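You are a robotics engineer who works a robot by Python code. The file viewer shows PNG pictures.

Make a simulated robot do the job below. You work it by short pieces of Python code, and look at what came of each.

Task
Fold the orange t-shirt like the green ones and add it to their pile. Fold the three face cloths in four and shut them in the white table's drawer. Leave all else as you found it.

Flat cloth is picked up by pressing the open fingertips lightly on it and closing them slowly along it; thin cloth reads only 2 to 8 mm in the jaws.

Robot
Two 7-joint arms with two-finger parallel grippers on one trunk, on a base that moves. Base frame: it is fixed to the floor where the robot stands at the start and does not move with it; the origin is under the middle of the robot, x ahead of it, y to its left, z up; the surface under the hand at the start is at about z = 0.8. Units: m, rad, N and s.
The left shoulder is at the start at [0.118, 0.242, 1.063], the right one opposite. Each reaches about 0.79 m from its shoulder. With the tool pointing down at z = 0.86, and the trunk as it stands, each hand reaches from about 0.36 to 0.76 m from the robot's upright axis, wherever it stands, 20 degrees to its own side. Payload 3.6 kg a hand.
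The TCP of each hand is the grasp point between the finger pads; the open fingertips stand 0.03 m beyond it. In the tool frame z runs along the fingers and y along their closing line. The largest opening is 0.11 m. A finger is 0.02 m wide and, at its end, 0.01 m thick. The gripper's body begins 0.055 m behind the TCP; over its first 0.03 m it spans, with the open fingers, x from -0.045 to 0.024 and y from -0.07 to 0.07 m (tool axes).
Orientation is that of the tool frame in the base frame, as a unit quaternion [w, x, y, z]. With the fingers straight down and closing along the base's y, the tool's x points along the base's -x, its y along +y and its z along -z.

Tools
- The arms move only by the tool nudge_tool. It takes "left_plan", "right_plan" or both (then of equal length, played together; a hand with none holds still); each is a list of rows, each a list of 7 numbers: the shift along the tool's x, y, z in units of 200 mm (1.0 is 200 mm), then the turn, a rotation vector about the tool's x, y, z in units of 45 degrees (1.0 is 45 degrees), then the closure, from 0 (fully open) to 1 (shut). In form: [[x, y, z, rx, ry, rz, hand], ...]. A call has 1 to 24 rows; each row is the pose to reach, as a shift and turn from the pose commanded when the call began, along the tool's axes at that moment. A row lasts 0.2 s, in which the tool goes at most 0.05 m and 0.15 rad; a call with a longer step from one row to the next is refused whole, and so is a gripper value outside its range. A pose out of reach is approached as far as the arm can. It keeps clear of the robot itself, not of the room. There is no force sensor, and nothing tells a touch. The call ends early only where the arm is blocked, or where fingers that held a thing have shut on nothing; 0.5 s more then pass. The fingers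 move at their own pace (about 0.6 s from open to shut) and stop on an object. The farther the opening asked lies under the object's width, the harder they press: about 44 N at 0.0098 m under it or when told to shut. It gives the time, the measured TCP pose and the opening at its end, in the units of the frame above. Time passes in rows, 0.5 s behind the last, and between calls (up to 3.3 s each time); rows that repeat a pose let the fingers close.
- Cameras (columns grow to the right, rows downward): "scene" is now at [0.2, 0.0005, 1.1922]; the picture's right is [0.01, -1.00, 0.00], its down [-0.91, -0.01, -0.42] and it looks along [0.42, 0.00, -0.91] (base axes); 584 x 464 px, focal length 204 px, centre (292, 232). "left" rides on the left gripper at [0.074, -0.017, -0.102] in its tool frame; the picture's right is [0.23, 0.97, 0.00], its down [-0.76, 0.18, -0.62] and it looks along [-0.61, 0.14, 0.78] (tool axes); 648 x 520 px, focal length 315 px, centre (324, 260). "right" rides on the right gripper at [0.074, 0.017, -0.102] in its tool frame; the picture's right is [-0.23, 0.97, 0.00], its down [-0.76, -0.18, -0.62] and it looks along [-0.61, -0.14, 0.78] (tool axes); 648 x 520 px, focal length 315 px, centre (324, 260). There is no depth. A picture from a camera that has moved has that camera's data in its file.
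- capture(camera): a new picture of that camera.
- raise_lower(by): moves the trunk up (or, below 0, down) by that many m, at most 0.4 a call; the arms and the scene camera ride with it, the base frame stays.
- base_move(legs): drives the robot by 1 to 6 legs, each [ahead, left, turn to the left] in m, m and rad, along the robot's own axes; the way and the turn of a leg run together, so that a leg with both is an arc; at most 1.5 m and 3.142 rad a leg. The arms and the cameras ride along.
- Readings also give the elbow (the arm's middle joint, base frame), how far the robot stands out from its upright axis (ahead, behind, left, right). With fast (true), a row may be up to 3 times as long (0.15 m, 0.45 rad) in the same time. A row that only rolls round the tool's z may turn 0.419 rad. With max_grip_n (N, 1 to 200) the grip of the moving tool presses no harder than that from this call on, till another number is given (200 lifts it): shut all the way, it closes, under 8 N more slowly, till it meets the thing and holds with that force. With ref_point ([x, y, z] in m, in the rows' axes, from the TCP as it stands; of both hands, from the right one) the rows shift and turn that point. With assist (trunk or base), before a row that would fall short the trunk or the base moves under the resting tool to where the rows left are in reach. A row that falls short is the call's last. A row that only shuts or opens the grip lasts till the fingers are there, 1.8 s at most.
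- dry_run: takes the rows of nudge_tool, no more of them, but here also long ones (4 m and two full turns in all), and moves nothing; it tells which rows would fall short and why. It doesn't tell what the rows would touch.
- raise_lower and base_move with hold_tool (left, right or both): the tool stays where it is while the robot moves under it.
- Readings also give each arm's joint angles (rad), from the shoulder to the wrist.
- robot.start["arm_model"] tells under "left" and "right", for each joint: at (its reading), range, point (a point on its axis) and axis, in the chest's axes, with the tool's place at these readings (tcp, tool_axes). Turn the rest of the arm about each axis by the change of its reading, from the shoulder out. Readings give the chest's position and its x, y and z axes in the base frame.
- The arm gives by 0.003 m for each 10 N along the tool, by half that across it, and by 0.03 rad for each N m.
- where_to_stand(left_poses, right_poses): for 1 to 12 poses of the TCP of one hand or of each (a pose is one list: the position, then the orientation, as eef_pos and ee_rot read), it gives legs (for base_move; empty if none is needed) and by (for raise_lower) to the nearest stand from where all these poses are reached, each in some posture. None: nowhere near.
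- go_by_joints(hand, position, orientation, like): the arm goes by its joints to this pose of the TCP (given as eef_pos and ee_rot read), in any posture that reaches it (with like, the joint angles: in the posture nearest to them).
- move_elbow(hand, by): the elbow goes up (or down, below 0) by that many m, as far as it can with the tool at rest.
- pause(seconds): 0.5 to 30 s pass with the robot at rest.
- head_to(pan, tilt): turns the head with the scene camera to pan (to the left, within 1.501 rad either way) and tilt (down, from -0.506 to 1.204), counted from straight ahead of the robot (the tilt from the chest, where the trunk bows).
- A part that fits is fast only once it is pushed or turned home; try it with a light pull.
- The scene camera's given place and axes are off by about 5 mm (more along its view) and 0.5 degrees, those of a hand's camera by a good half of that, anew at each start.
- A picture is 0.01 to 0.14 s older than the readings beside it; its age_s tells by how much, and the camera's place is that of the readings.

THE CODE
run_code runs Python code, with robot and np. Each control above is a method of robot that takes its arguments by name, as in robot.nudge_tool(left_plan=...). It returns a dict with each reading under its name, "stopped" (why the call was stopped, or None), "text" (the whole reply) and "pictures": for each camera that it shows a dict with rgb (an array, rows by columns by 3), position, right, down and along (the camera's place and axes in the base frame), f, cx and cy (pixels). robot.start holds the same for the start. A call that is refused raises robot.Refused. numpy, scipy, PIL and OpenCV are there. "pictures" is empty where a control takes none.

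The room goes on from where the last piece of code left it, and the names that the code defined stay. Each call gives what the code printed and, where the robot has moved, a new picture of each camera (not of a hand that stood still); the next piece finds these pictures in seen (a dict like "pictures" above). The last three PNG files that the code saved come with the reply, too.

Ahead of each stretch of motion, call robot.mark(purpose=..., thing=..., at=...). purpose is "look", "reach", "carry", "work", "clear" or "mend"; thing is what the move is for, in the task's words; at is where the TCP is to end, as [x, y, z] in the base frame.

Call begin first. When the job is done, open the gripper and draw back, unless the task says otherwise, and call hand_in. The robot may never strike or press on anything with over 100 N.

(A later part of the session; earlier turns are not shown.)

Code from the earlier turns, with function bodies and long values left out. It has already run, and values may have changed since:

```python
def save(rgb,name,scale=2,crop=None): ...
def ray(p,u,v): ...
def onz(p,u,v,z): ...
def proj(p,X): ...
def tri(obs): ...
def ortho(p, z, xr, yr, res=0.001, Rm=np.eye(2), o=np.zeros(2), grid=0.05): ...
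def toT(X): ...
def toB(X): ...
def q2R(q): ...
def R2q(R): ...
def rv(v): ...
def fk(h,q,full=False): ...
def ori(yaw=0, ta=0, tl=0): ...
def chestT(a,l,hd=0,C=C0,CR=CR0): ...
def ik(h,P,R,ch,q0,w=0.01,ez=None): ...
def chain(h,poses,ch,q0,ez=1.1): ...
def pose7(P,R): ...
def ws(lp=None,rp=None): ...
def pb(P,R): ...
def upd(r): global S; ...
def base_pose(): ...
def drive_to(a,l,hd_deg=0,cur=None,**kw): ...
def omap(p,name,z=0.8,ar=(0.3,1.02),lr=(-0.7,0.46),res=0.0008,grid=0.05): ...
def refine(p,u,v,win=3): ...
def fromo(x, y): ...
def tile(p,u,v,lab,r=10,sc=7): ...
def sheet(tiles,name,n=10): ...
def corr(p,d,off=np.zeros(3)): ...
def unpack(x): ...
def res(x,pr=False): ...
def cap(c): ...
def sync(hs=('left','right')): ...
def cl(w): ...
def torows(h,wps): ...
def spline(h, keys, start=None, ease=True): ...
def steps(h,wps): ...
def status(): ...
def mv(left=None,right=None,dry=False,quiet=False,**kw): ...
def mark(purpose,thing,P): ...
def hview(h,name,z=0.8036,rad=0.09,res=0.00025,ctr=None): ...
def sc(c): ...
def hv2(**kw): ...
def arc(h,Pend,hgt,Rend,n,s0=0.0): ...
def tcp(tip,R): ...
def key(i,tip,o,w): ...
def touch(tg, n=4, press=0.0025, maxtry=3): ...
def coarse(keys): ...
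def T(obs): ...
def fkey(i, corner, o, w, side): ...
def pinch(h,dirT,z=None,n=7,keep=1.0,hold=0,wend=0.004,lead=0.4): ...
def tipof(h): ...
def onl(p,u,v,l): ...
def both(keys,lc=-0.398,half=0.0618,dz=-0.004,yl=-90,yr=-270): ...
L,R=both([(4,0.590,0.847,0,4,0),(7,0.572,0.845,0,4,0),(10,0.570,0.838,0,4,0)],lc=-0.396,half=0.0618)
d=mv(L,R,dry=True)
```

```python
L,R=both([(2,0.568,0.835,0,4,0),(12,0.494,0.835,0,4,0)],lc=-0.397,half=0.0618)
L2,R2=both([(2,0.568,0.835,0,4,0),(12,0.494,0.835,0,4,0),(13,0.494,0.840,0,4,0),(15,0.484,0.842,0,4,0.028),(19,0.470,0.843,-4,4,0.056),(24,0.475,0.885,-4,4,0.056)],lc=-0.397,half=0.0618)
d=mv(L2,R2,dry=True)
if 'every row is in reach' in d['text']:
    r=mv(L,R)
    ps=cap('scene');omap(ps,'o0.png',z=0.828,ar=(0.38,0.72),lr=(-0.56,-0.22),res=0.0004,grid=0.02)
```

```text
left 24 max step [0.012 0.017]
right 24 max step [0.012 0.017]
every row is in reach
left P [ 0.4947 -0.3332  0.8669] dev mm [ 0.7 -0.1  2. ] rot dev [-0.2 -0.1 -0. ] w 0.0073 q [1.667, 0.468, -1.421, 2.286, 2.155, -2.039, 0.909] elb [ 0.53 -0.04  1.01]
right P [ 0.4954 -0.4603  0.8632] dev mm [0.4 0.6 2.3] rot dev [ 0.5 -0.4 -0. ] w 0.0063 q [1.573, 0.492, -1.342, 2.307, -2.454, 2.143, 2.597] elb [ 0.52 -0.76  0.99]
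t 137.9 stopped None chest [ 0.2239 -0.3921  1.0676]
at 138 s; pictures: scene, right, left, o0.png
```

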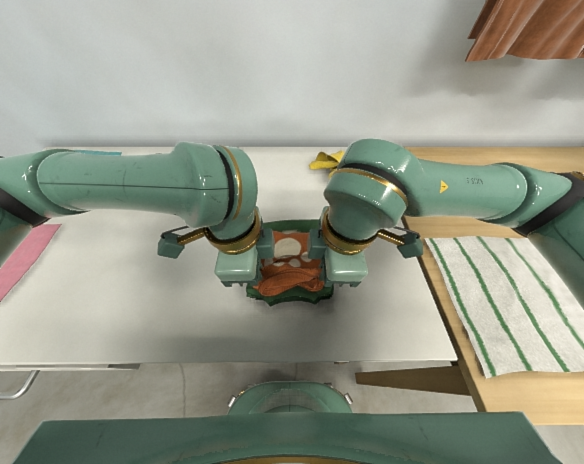

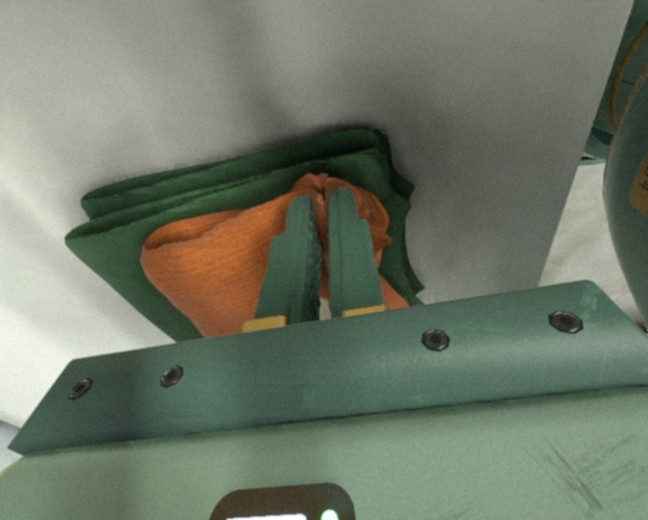

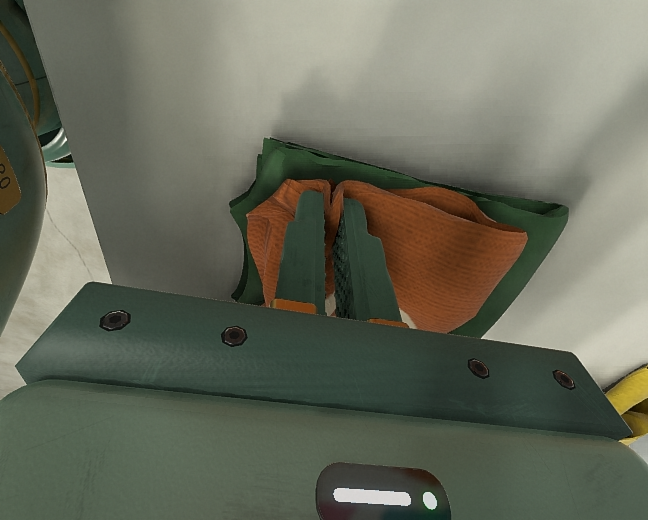

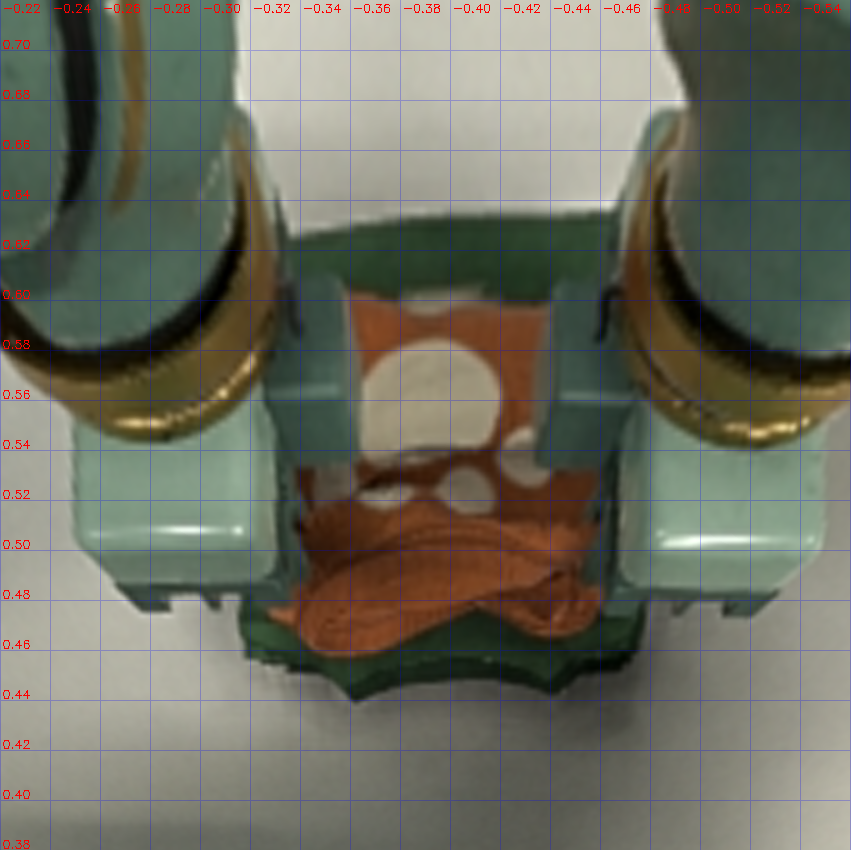

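```python
L,R=both([(2,0.494,0.845,0,4,0),(4,0.484,0.846,-2,4,0.028),(8,0.470,0.848,-6,4,0.056),(12,0.475,0.890,-4,4,0.056),(18,0.575,0.895,0,4,0.032)],lc=-0.397,half=0.0618)
d=mv(L,R,dry=True)
if 'every row is in reach' in d['text']:
    mark("mend","orange t-shirt (regrip at its fold)",L[-1][0])
    r=mv(L,R)
    hv2(z=0.84,rad=0.13,res=0.00036,ctr=(0.53,-0.398));save(cap('scene')['rgb'],'a.png',9,(235,205,345,320))
```

```text
left 18 max step [0.022 0.017]
right 18 max step [0.022 0.017]
every row is in reach
left P [ 0.5746 -0.3331  0.9251] dev mm [-0.4 -0.   0.2] rot dev [-0.2  0.2 -0.2] w 0.032 q [1.78, 0.452, -1.321, 1.991, 2.349, -2.138, 0.703] elb [ 0.54 -0.04  1.05]
right P [ 0.5761 -0.4607  0.9208] dev mm [ 0.1  0.2 -0.1] rot dev [ 0.1  0.2 -0. ] w 0.0317 q [1.745, 0.475, -1.295, 2.005, -2.313, 2.171, 2.332] elb [ 0.53 -0.75  1.04]
t 142.6 stopped None chest [ 0.2243 -0.3921  1.0675]
at 143 s; pictures: scene, right, left, h.png, a.png
```

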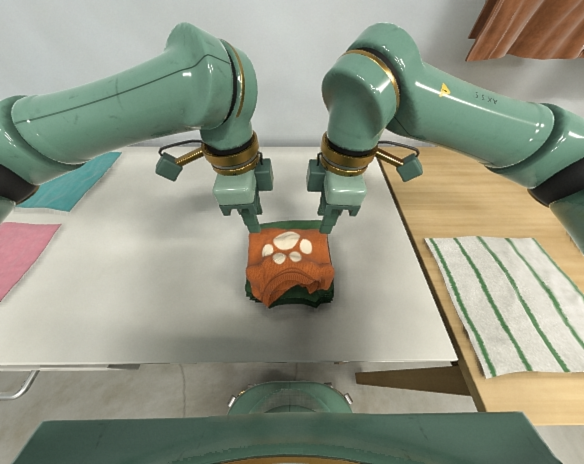

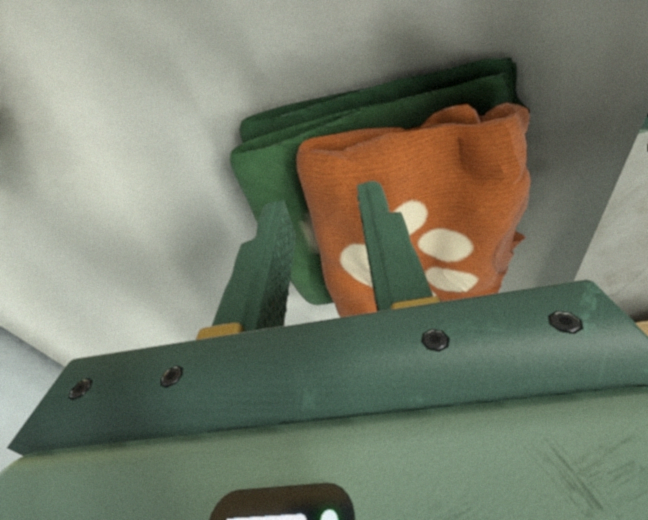

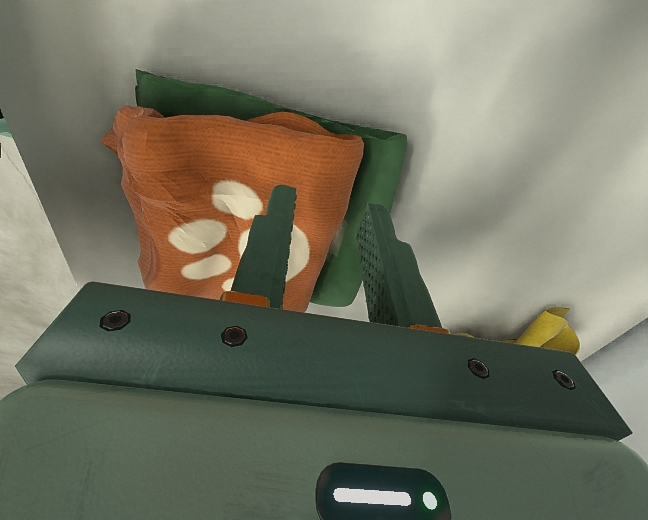

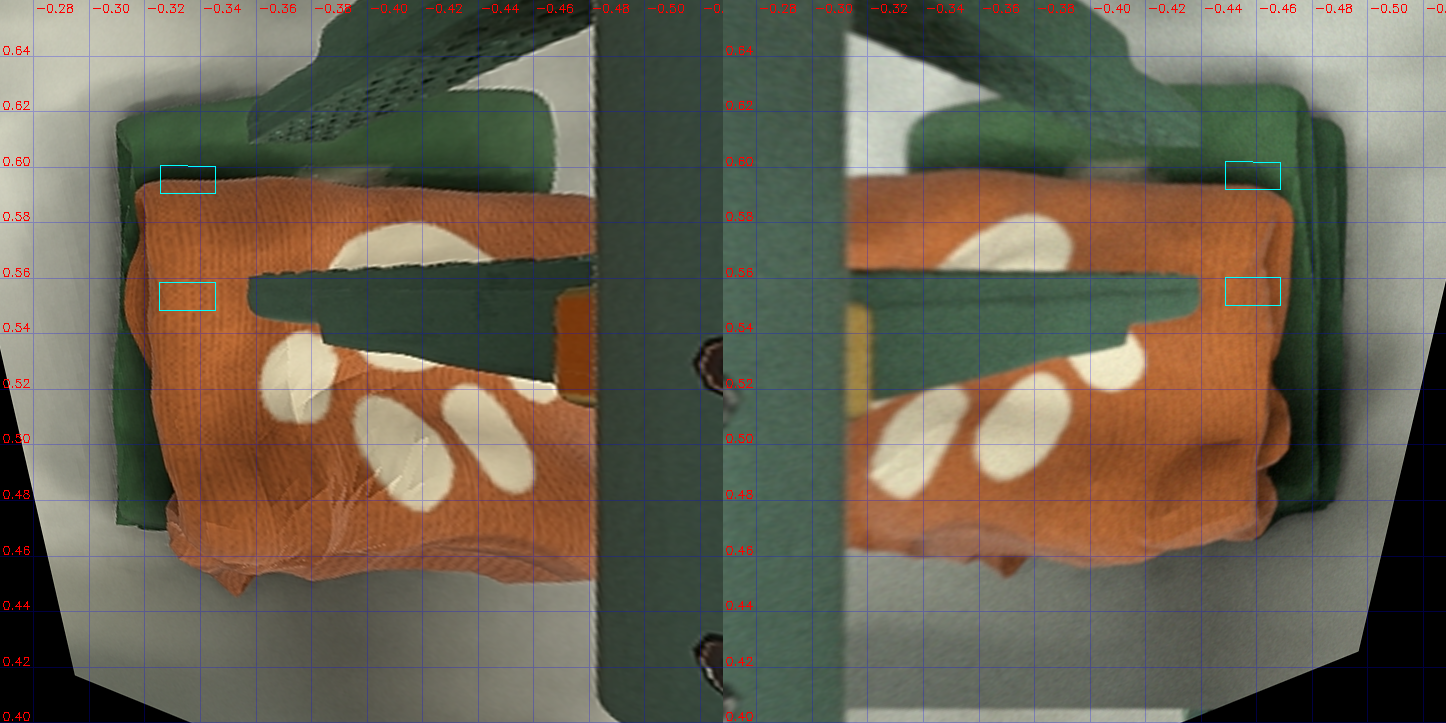

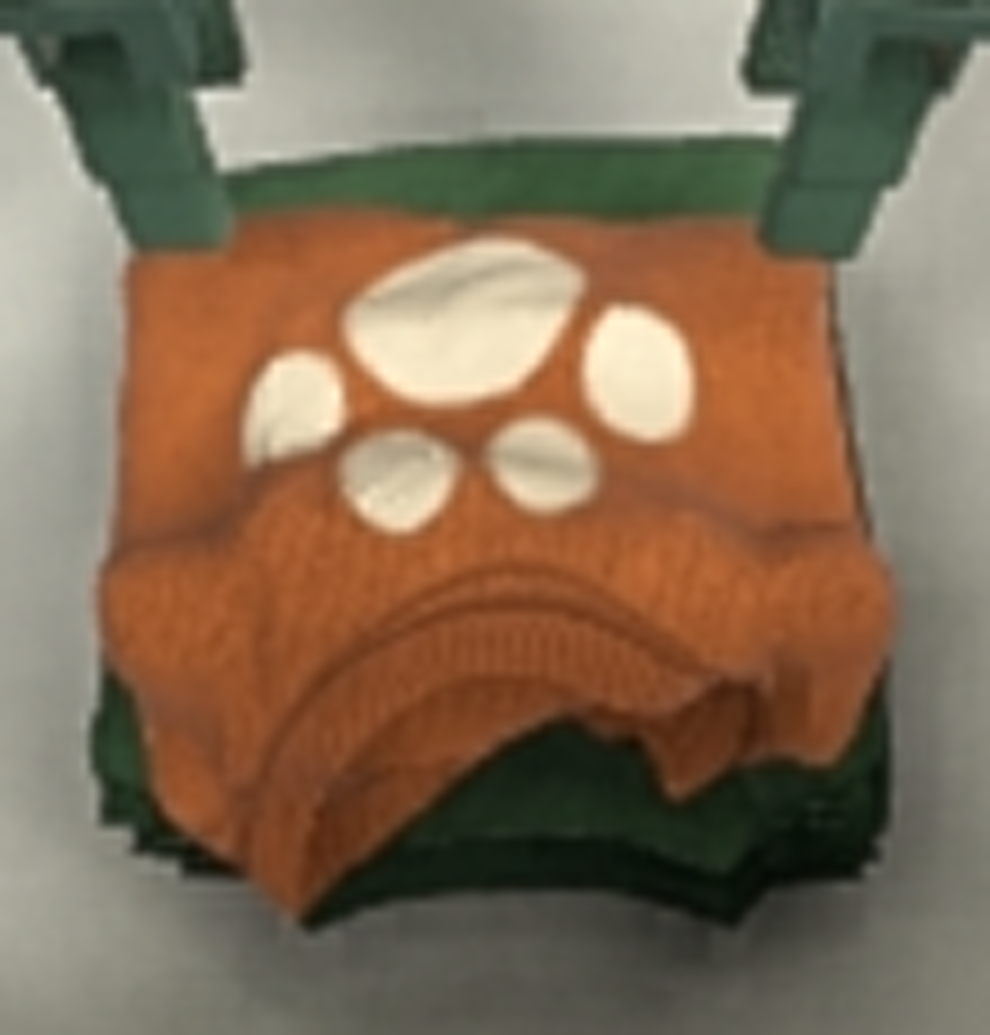

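```python
zz=touch({'left':(0.565,-0.334,0.862,ori(-90,0,-4)),'right':(0.565,-0.459,0.858,ori(-270,0,4))},n=6,press=0.0025,maxtry=3)
hv2(z=0.835,rad=0.1,res=0.00028)
```

```text
left P [ 0.5647 -0.3338  0.8633] dev mm [-0.3  0.2  1.3] rot dev [-0.3 -0.  -0.1] w 0.032 q [1.609, 0.461, -1.342, 2.044, 2.15, -2.1, 0.689] elb [ 0.53 -0.04  1.  ]
right P [ 0.565  -0.4588  0.8596] dev mm [0.  0.2 1.6] rot dev [ 0.2 -0.1  0.1] w 0.0317 q [1.613, 0.487, -1.358, 2.056, -2.412, 2.075, 2.4] elb [ 0.52 -0.76  1.  ]
t 144.2 stopped None chest [ 0.2239 -0.3921  1.0673]
left P [ 0.5644 -0.3337  0.8604] dev mm [-0.6  0.3  1.4] rot dev [-0.3 -0.  -0.1] w 0.032 q [1.6, 0.461, -1.344, 2.044, 2.14, -2.096, 0.686] elb [ 0.53 -0.04  1.  ]
right P [ 0.5645 -0.4587  0.8572] dev mm [-0.5  0.3  2.2] rot dev [ 0.2 -0.1  0.1] w 0.0317 q [1.607, 0.487, -1.36, 2.058, -2.416, 2.072, 2.403] elb [ 0.52 -0.76  1.  ]
t 144.7 stopped None chest [ 0.2239 -0.3921  1.0673]
left P [ 0.5643 -0.334   0.8577] dev mm [-0.7 -0.   1.7] rot dev [-0.3  0.1 -0.1] w 0.032 q [1.593, 0.461, -1.346, 2.044, 2.131, -2.093, 0.682] elb [ 0.53 -0.04  1.  ]
right P [ 0.5649 -0.4585  0.8569] dev mm [-0.1  0.5  1.9] rot dev [ 0.2 -0.1  0.1] w 0.0317 q [1.606, 0.487, -1.36, 2.056, -2.416, 2.07, 2.402] elb [ 0.52 -0.76  1.  ]
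t 145.3 stopped None chest [ 0.2237 -0.3921  1.0673]
left P [ 0.5647 -0.3341  0.8559] dev mm [-0.3 -0.1  2.9] rot dev [-0.4  0.1 -0.2] w 0.032 q [1.588, 0.461, -1.346, 2.042, 2.124, -2.091, 0.679] elb [ 0.53 -0.04  0.99]
right P [ 0.5648 -0.4585  0.857 ] dev mm [-0.2  0.5  2. ] rot dev [ 0.2 -0.1  0.1] w 0.0317 q [1.606, 0.487, -1.36, 2.056, -2.416, 2.07, 2.402] elb [ 0.52 -0.76  1.  ]
t 145.8 stopped None chest [ 0.2237 -0.3921  1.0673]
at 146 s; pictures: scene, right, left, h.png
```

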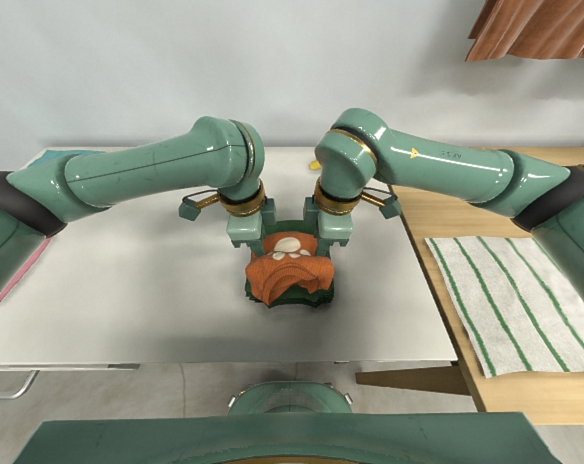

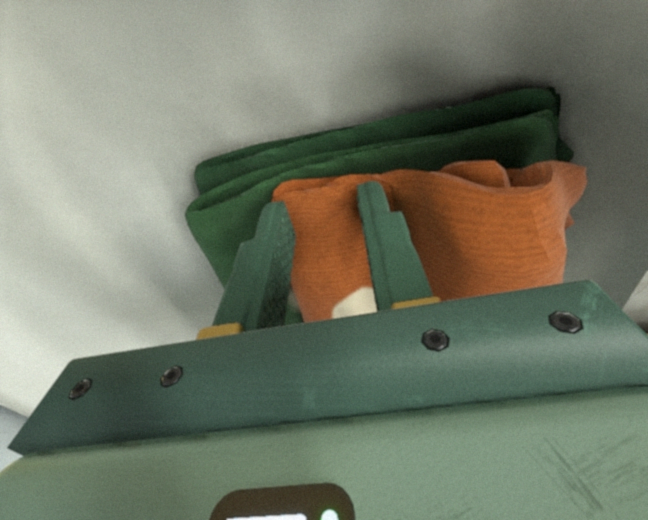

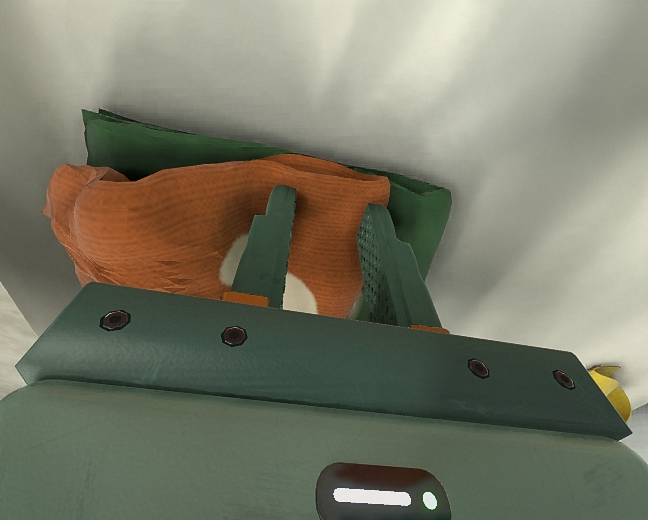

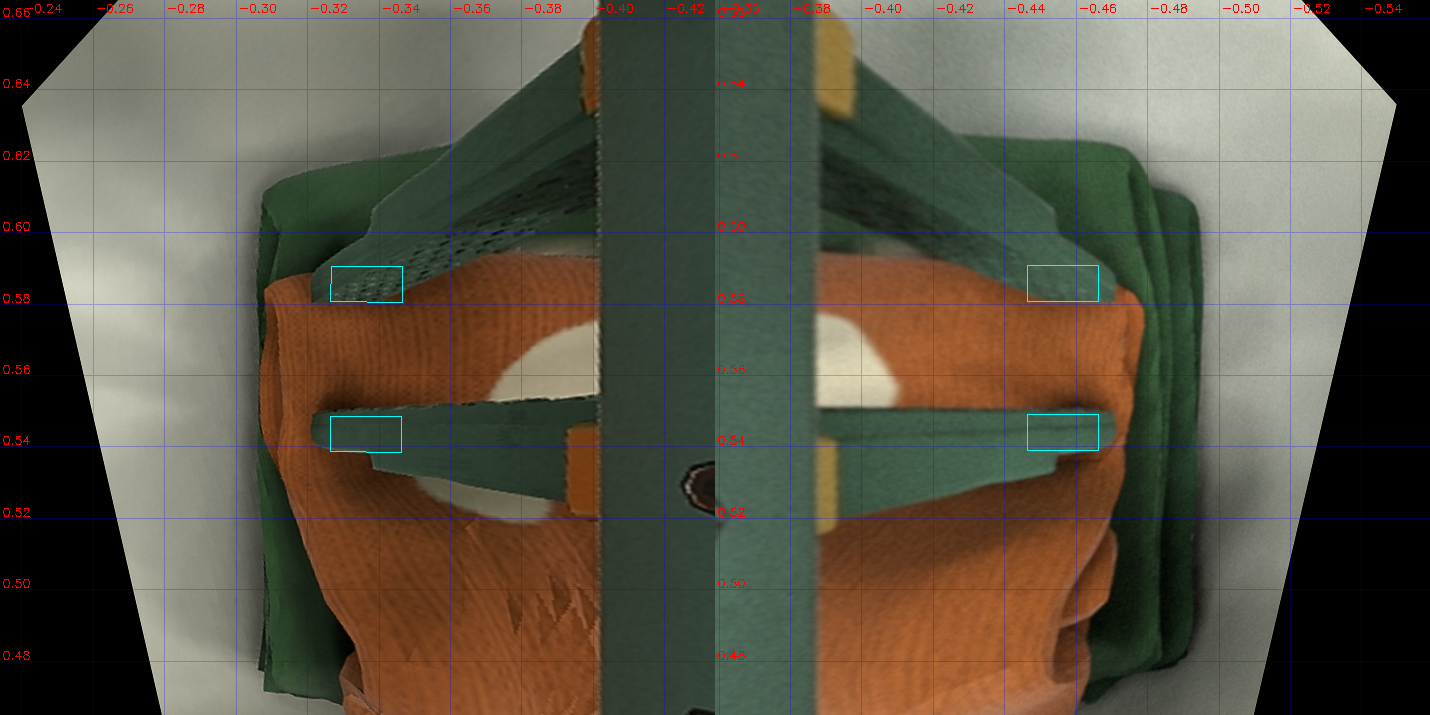

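```python
r=mv(pinch('left',(1,0),0.8535,n=7,wend=0.007,hold=1),pinch('right',(1,0),0.854,n=7,wend=0.007,hold=1))
save(cap('left')['rgb'],'b.png',3,(40,90,470,330));save(cap('right')['rgb'],'c.png',3,(170,70,600,330))
```

```text
left P [ 0.5762 -0.334   0.8553] dev mm [-1.3  0.   1.8] rot dev [-0.3 -0.1 -0. ] w 0.0066 q [1.587, 0.456, -1.339, 2.0, 2.119, -2.093, 0.644] elb [ 0.53 -0.04  0.99]
right P [ 0.5764 -0.4587  0.8556] dev mm [-1.1  0.3  1.6] rot dev [ 0.2  0.1 -0. ] w 0.0043 q [1.611, 0.483, -1.363, 2.011, -2.409, 2.059, 2.368] elb [ 0.53 -0.75  1.  ]
t 153.6 stopped None chest [ 0.2236 -0.3921  1.0673]
at 154 s; pictures: scene, right, left, b.png, c.png
```

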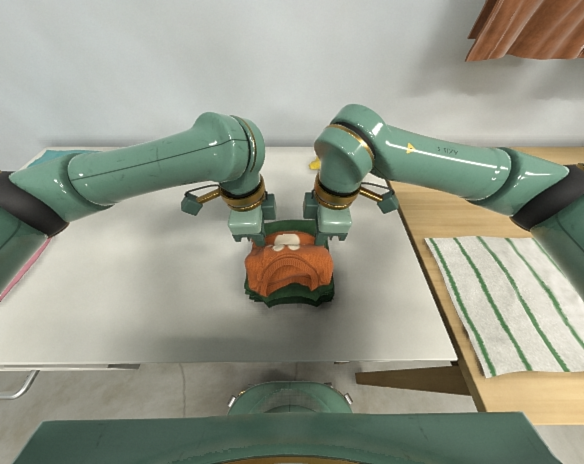

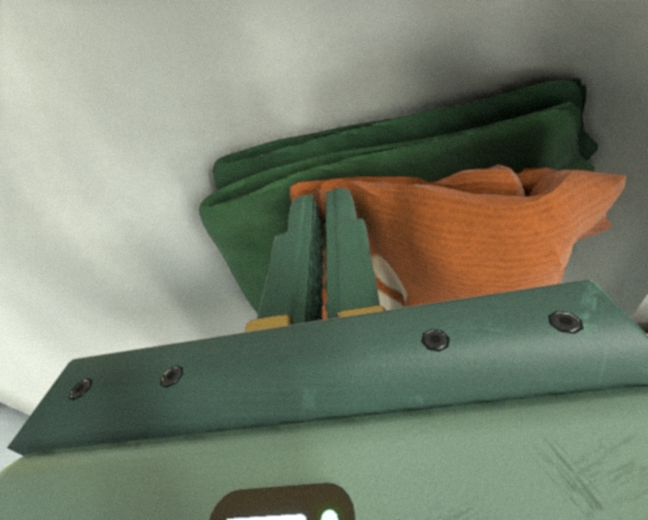

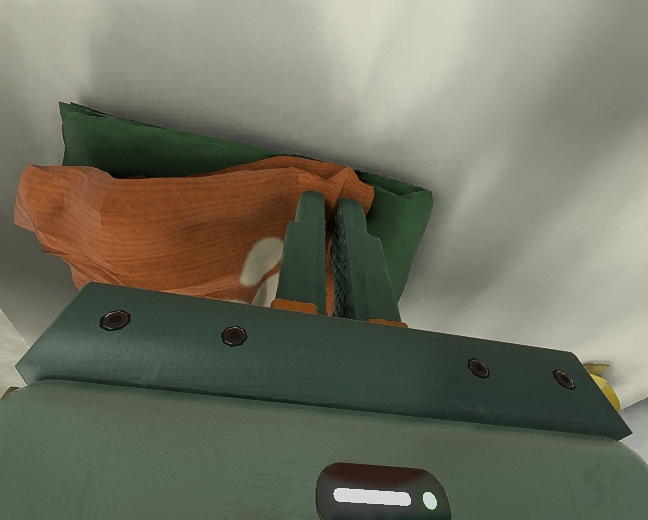

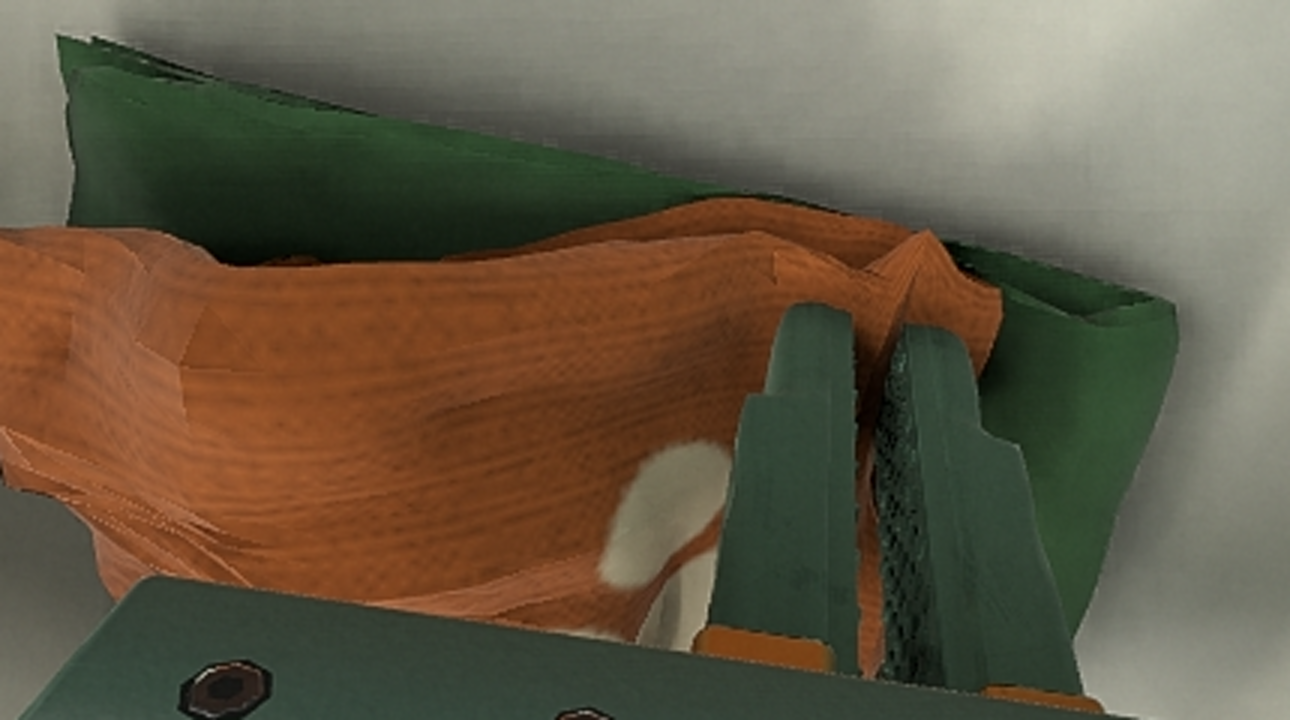

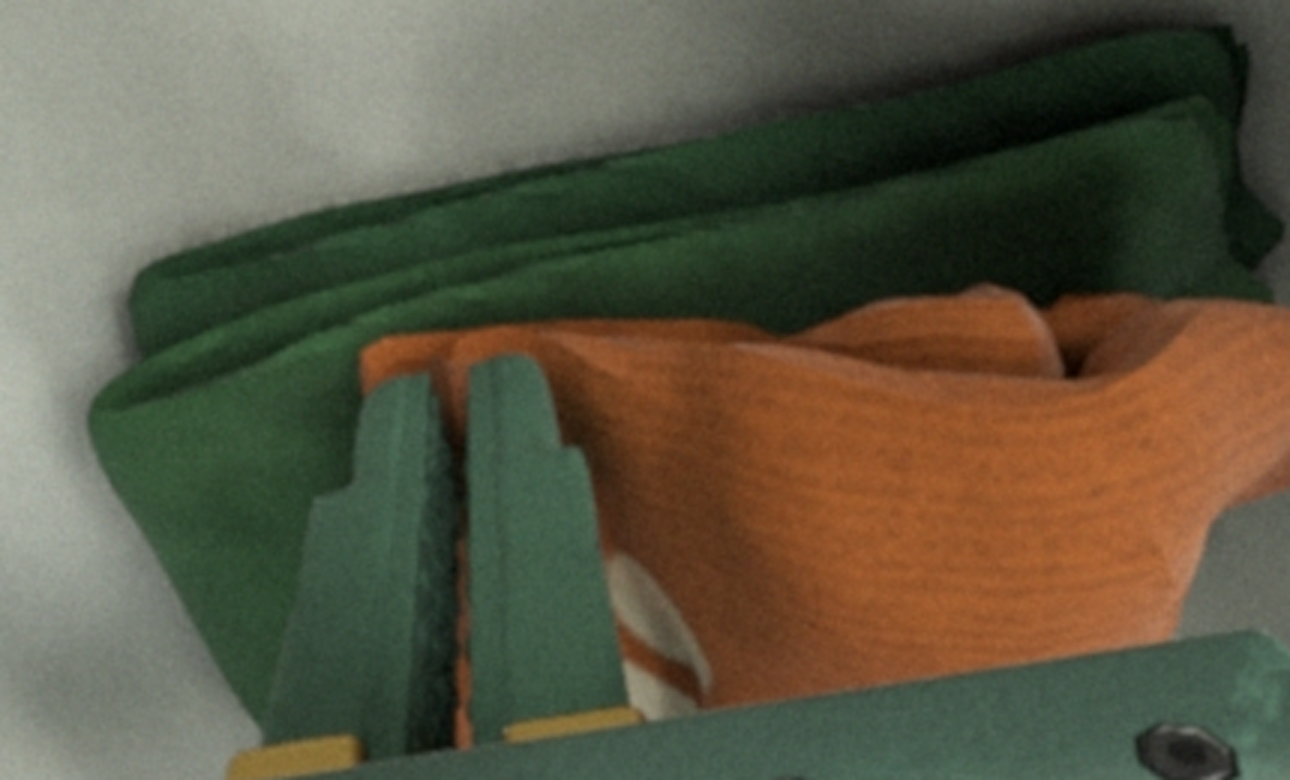

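```python
for ta in(0,15):
    L,R=both([(5,0.560,0.90,0,6,0),(10,0.515,0.98,ta/2,8,0),(15,0.465,1.035,ta,10,0),(18,0.455,1.00,ta,10,0),(21,0.54,0.95,0,8,0),(24,0.61,0.85,-20,8,0)],lc=-0.3965,half=0.0625,dz=-0.002)
    d=mv(L,R,dry=True)
```

```text
left 24 max step [0.052 0.116]
right 24 max step [0.052 0.116]
every row is in reach
left 24 max step [0.052 0.116]
right 24 max step [0.052 0.116]
every row is in reach
at 155 s; pictures: scene
```

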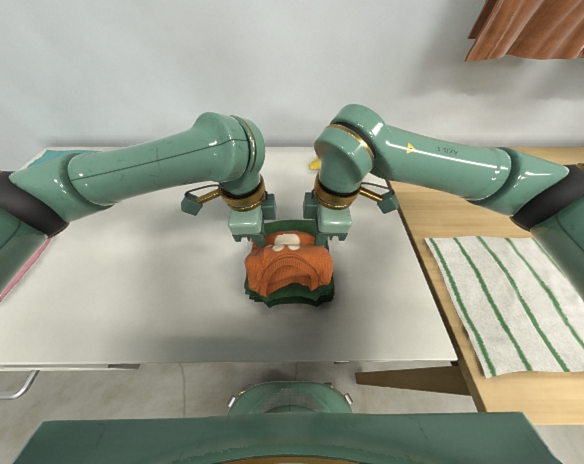

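```python
L,R=both([(5,0.565,0.90,0,6,0),(10,0.525,0.98,3,8,0),(16,0.470,1.05,5,10,0)],lc=-0.3965,half=0.0625,dz=-0.002)
mark("mend","orange t-shirt (lay it anew on the pile)",(0.62,-0.336,0.875))
r=mv(L,R)
ps,pl,pr=cap('scene'),cap('left'),cap('right')
```

```text
left P [ 0.467  -0.3289  1.0794] dev mm [-0.4 -0.1 -0. ] rot dev [ 0.1  0.1 -0. ] w 0.0059 q [2.241, 0.501, -1.171, 2.199, 2.766, -2.042, 0.941] elb [ 0.5  -0.02  1.18]
right P [ 0.468  -0.4642  1.0777] dev mm [-0.4 -0.   0.3] rot dev [-0.1  0.2  0.2] w 0.0043 q [2.007, 0.415, -0.927, 2.213, -2.053, 2.41, 2.578] elb [ 0.53 -0.74  1.13]
t 159.0 stopped None chest [ 0.2239 -0.3921  1.0677]
at 159 s; pictures: scene, right, left
```

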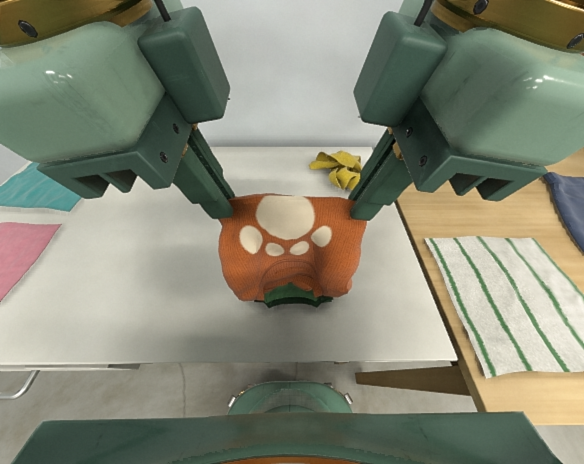

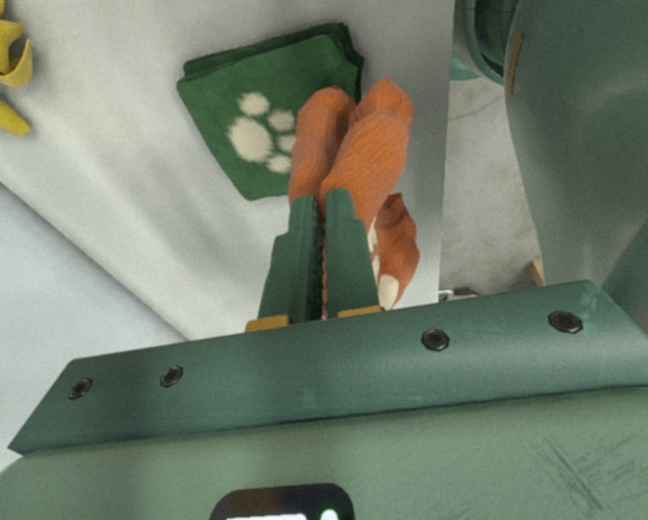

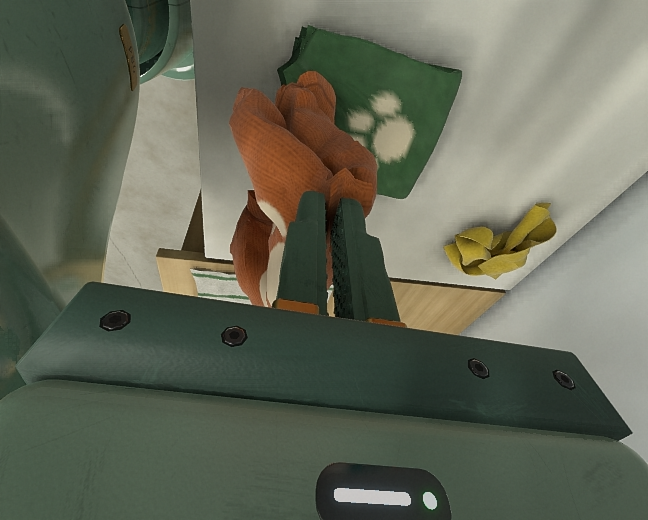

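```python
save(ps['rgb'],'a.png',6,(200,180,385,320));save(pl['rgb'],'b.png',4,(200,10,480,310));save(pr['rgb'],'c.png',4,(160,10,440,320))
print('L hem',onl(pl,312,72,-0.325),onl(pl,312,72,-0.335),'L sh',onl(pl,242,89,-0.325),onl(pl,242,89,-0.335))
print('R hem',onl(pr,333,87,-0.47),onl(pr,333,87,-0.46),'R sh',onl(pr,385,78,-0.47),onl(pr,385,78,-0.46))
print(T([(pl,242,89),(ps,242,301)]),T([(pr,385,78),(ps,347,294)]))
for n,(u,v) in dict(fl=(462,70),fr=(404,197),nl=(306,26)).items(): print(n,toT(onz(pl,u,v,0.824)))
for n,(u,v) in dict(fr=(178,84),fl=(249,198)).items(): print(n,toT(onz(pr,u,v,0.822)))
```

```text
L hem [ 0.4667 -0.325   0.8977] [ 0.4697 -0.335   0.8665] L sh [ 0.4211 -0.325   0.9553] [ 0.4188 -0.335   0.9309]
R hem [ 0.4685 -0.47    0.9361] [ 0.4713 -0.46    0.9083] R sh [ 0.435  -0.47    0.9414] [ 0.4336 -0.46    0.9143]
(array([ 0.4186, -0.3348,  0.931 ]), [array([-0.4, -0.3]), array([ 0.1, -0.2])]) (array([ 0.4304, -0.4692,  0.9319]), [array([ 6.1, -5.9]), array([-2.2, -3.3])])
fl [ 0.6189 -0.3149  0.824 ]
fr [ 0.6278 -0.4729  0.824 ]
nl [ 0.4611 -0.3136  0.824 ]
fr [ 0.6327 -0.4658  0.822 ]
fl [ 0.6204 -0.3164  0.822 ]
at 159 s; pictures: a.png, b.png, c.png
```

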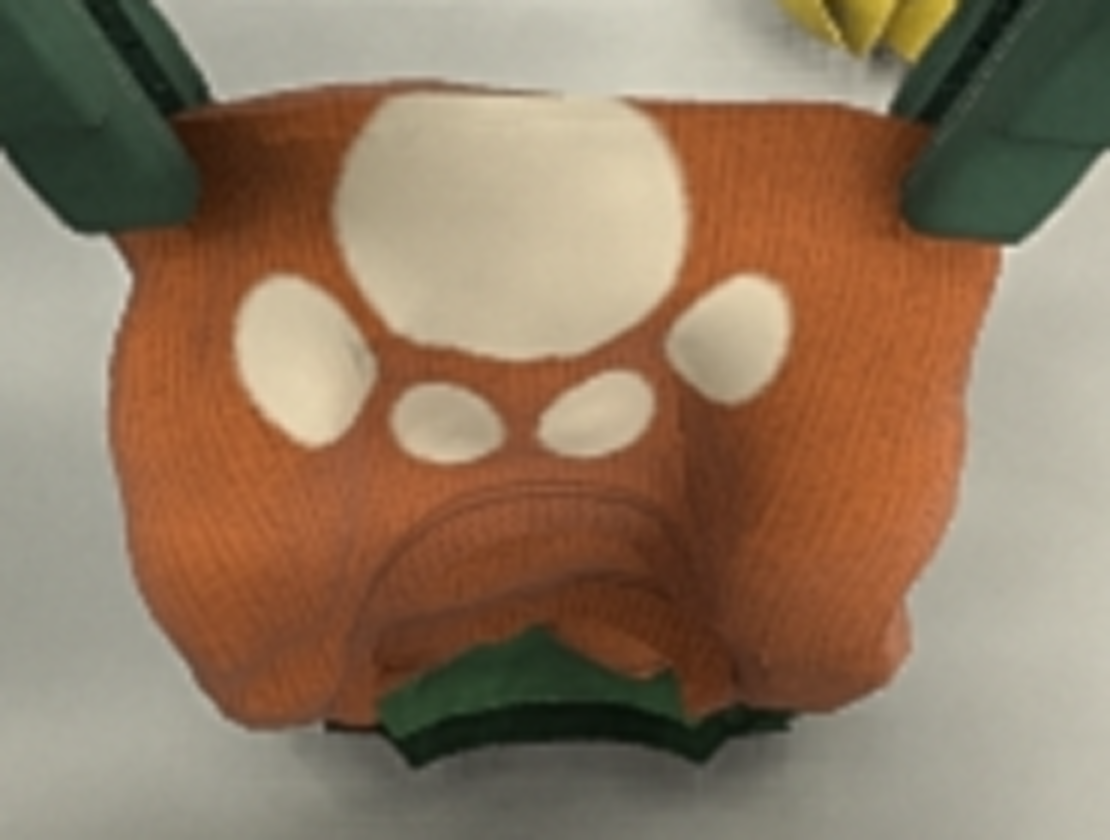

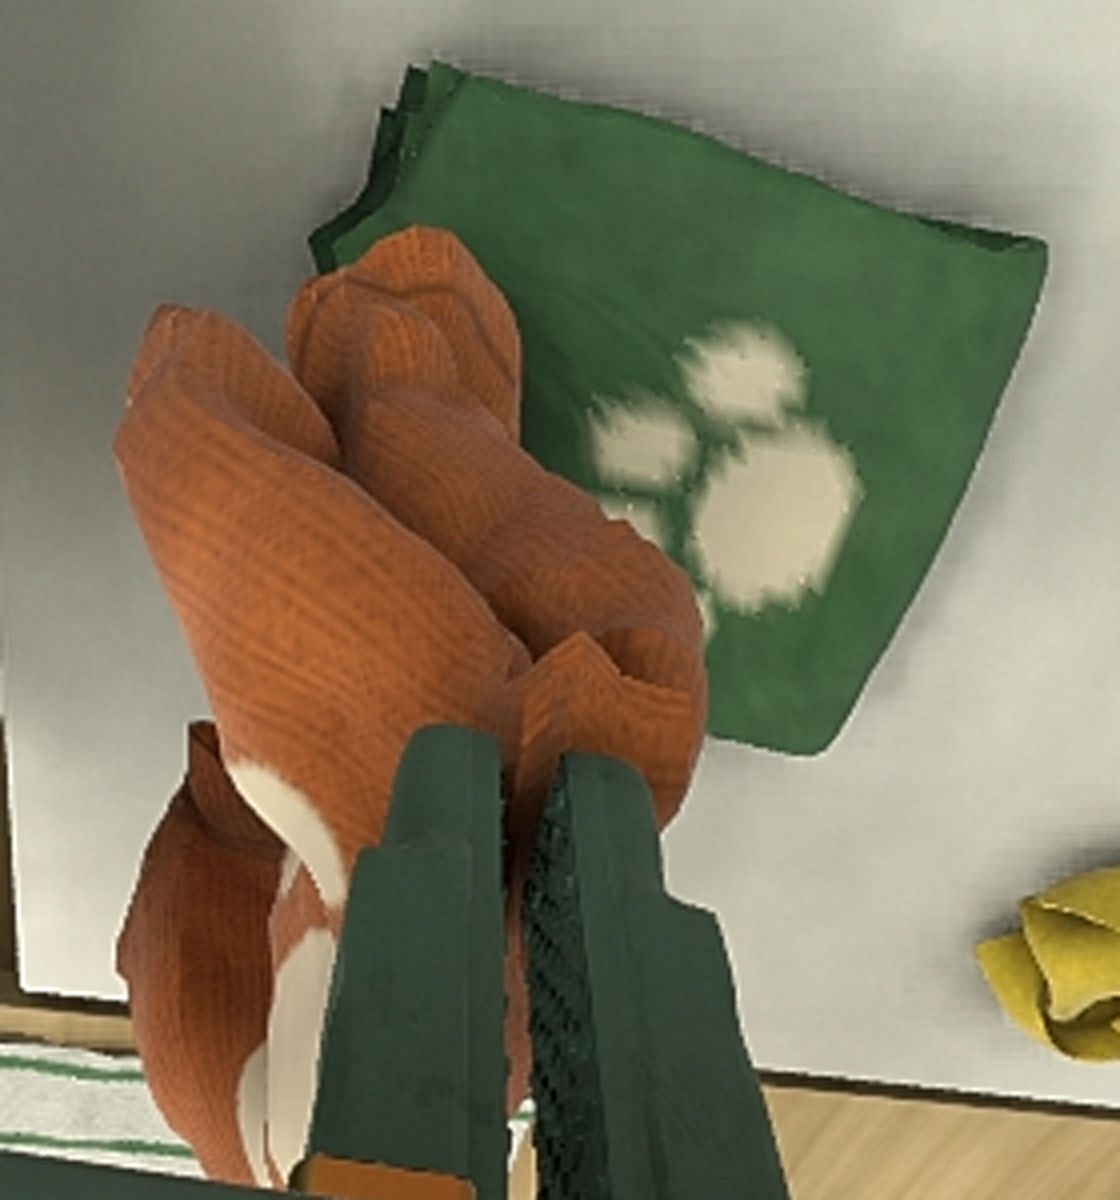

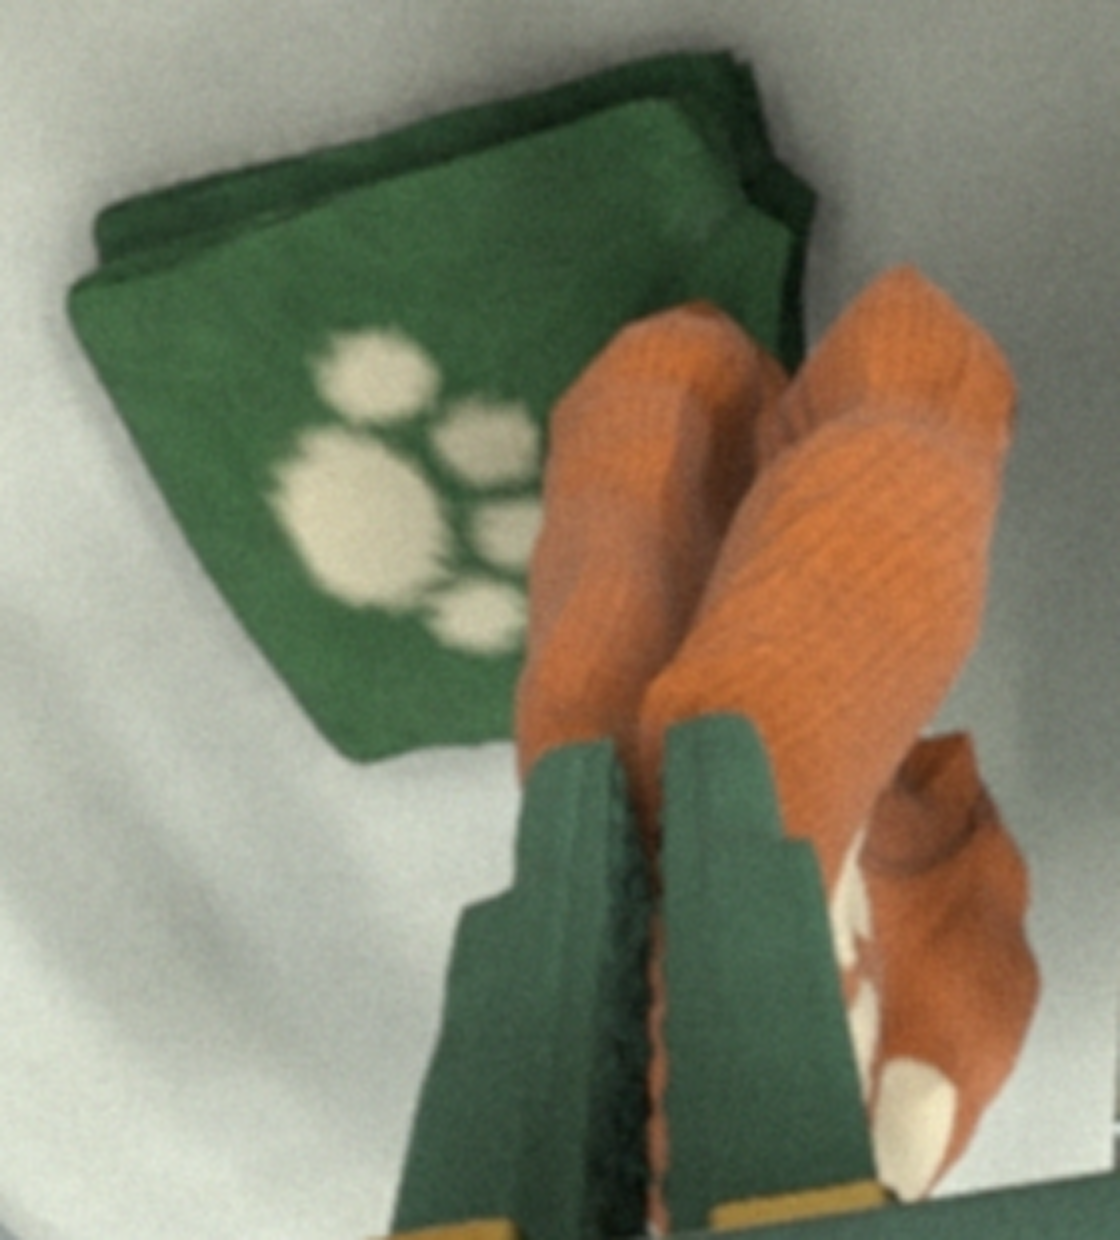

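```python
L,R=both([(3,0.447,1.047,5,10,0),(6,0.458,1.020,2,10,0),(9,0.492,0.993,-3,10,0),(13,0.540,0.952,-10,10,0),(17,0.583,0.907,-17,9,0),(20,0.605,0.875,-20,8,0),(23,0.606,0.855,-20,7,0)],lc=-0.3965,half=0.0625,dz=-0.003)
d=mv(L,R,dry=True)
if 'every row is in reach' in d['text']:
    r=mv(L,R)
    hv2(z=0.84,rad=0.13,res=0.00036,ctr=(0.54,-0.398));save(cap('scene')['rgb'],'a.png',9,(235,195,345,320))
```

```text
left 23 max step [0.017 0.031]
right 23 max step [0.017 0.031]
every row is in reach
left P [ 0.616  -0.331   0.8831] dev mm [-0.2 -0.6  0.1] rot dev [0.2 0.  0.1] w 0.0059 q [1.672, 0.386, -1.33, 1.576, 2.555, -2.196, 0.431] elb [ 0.54 -0.06  1.02]
right P [ 0.6168 -0.4623  0.8802] dev mm [-0.5  0.3  0.2] rot dev [ 0.1 -0.1 -0.1] w 0.0043 q [1.67, 0.41, -1.337, 1.59, -2.128, 2.183, 2.016] elb [ 0.54 -0.73  1.02]
t 167.7 stopped None chest [ 0.2246 -0.3924  1.0672]
at 168 s; pictures: scene, right, left, h.png, a.png
```

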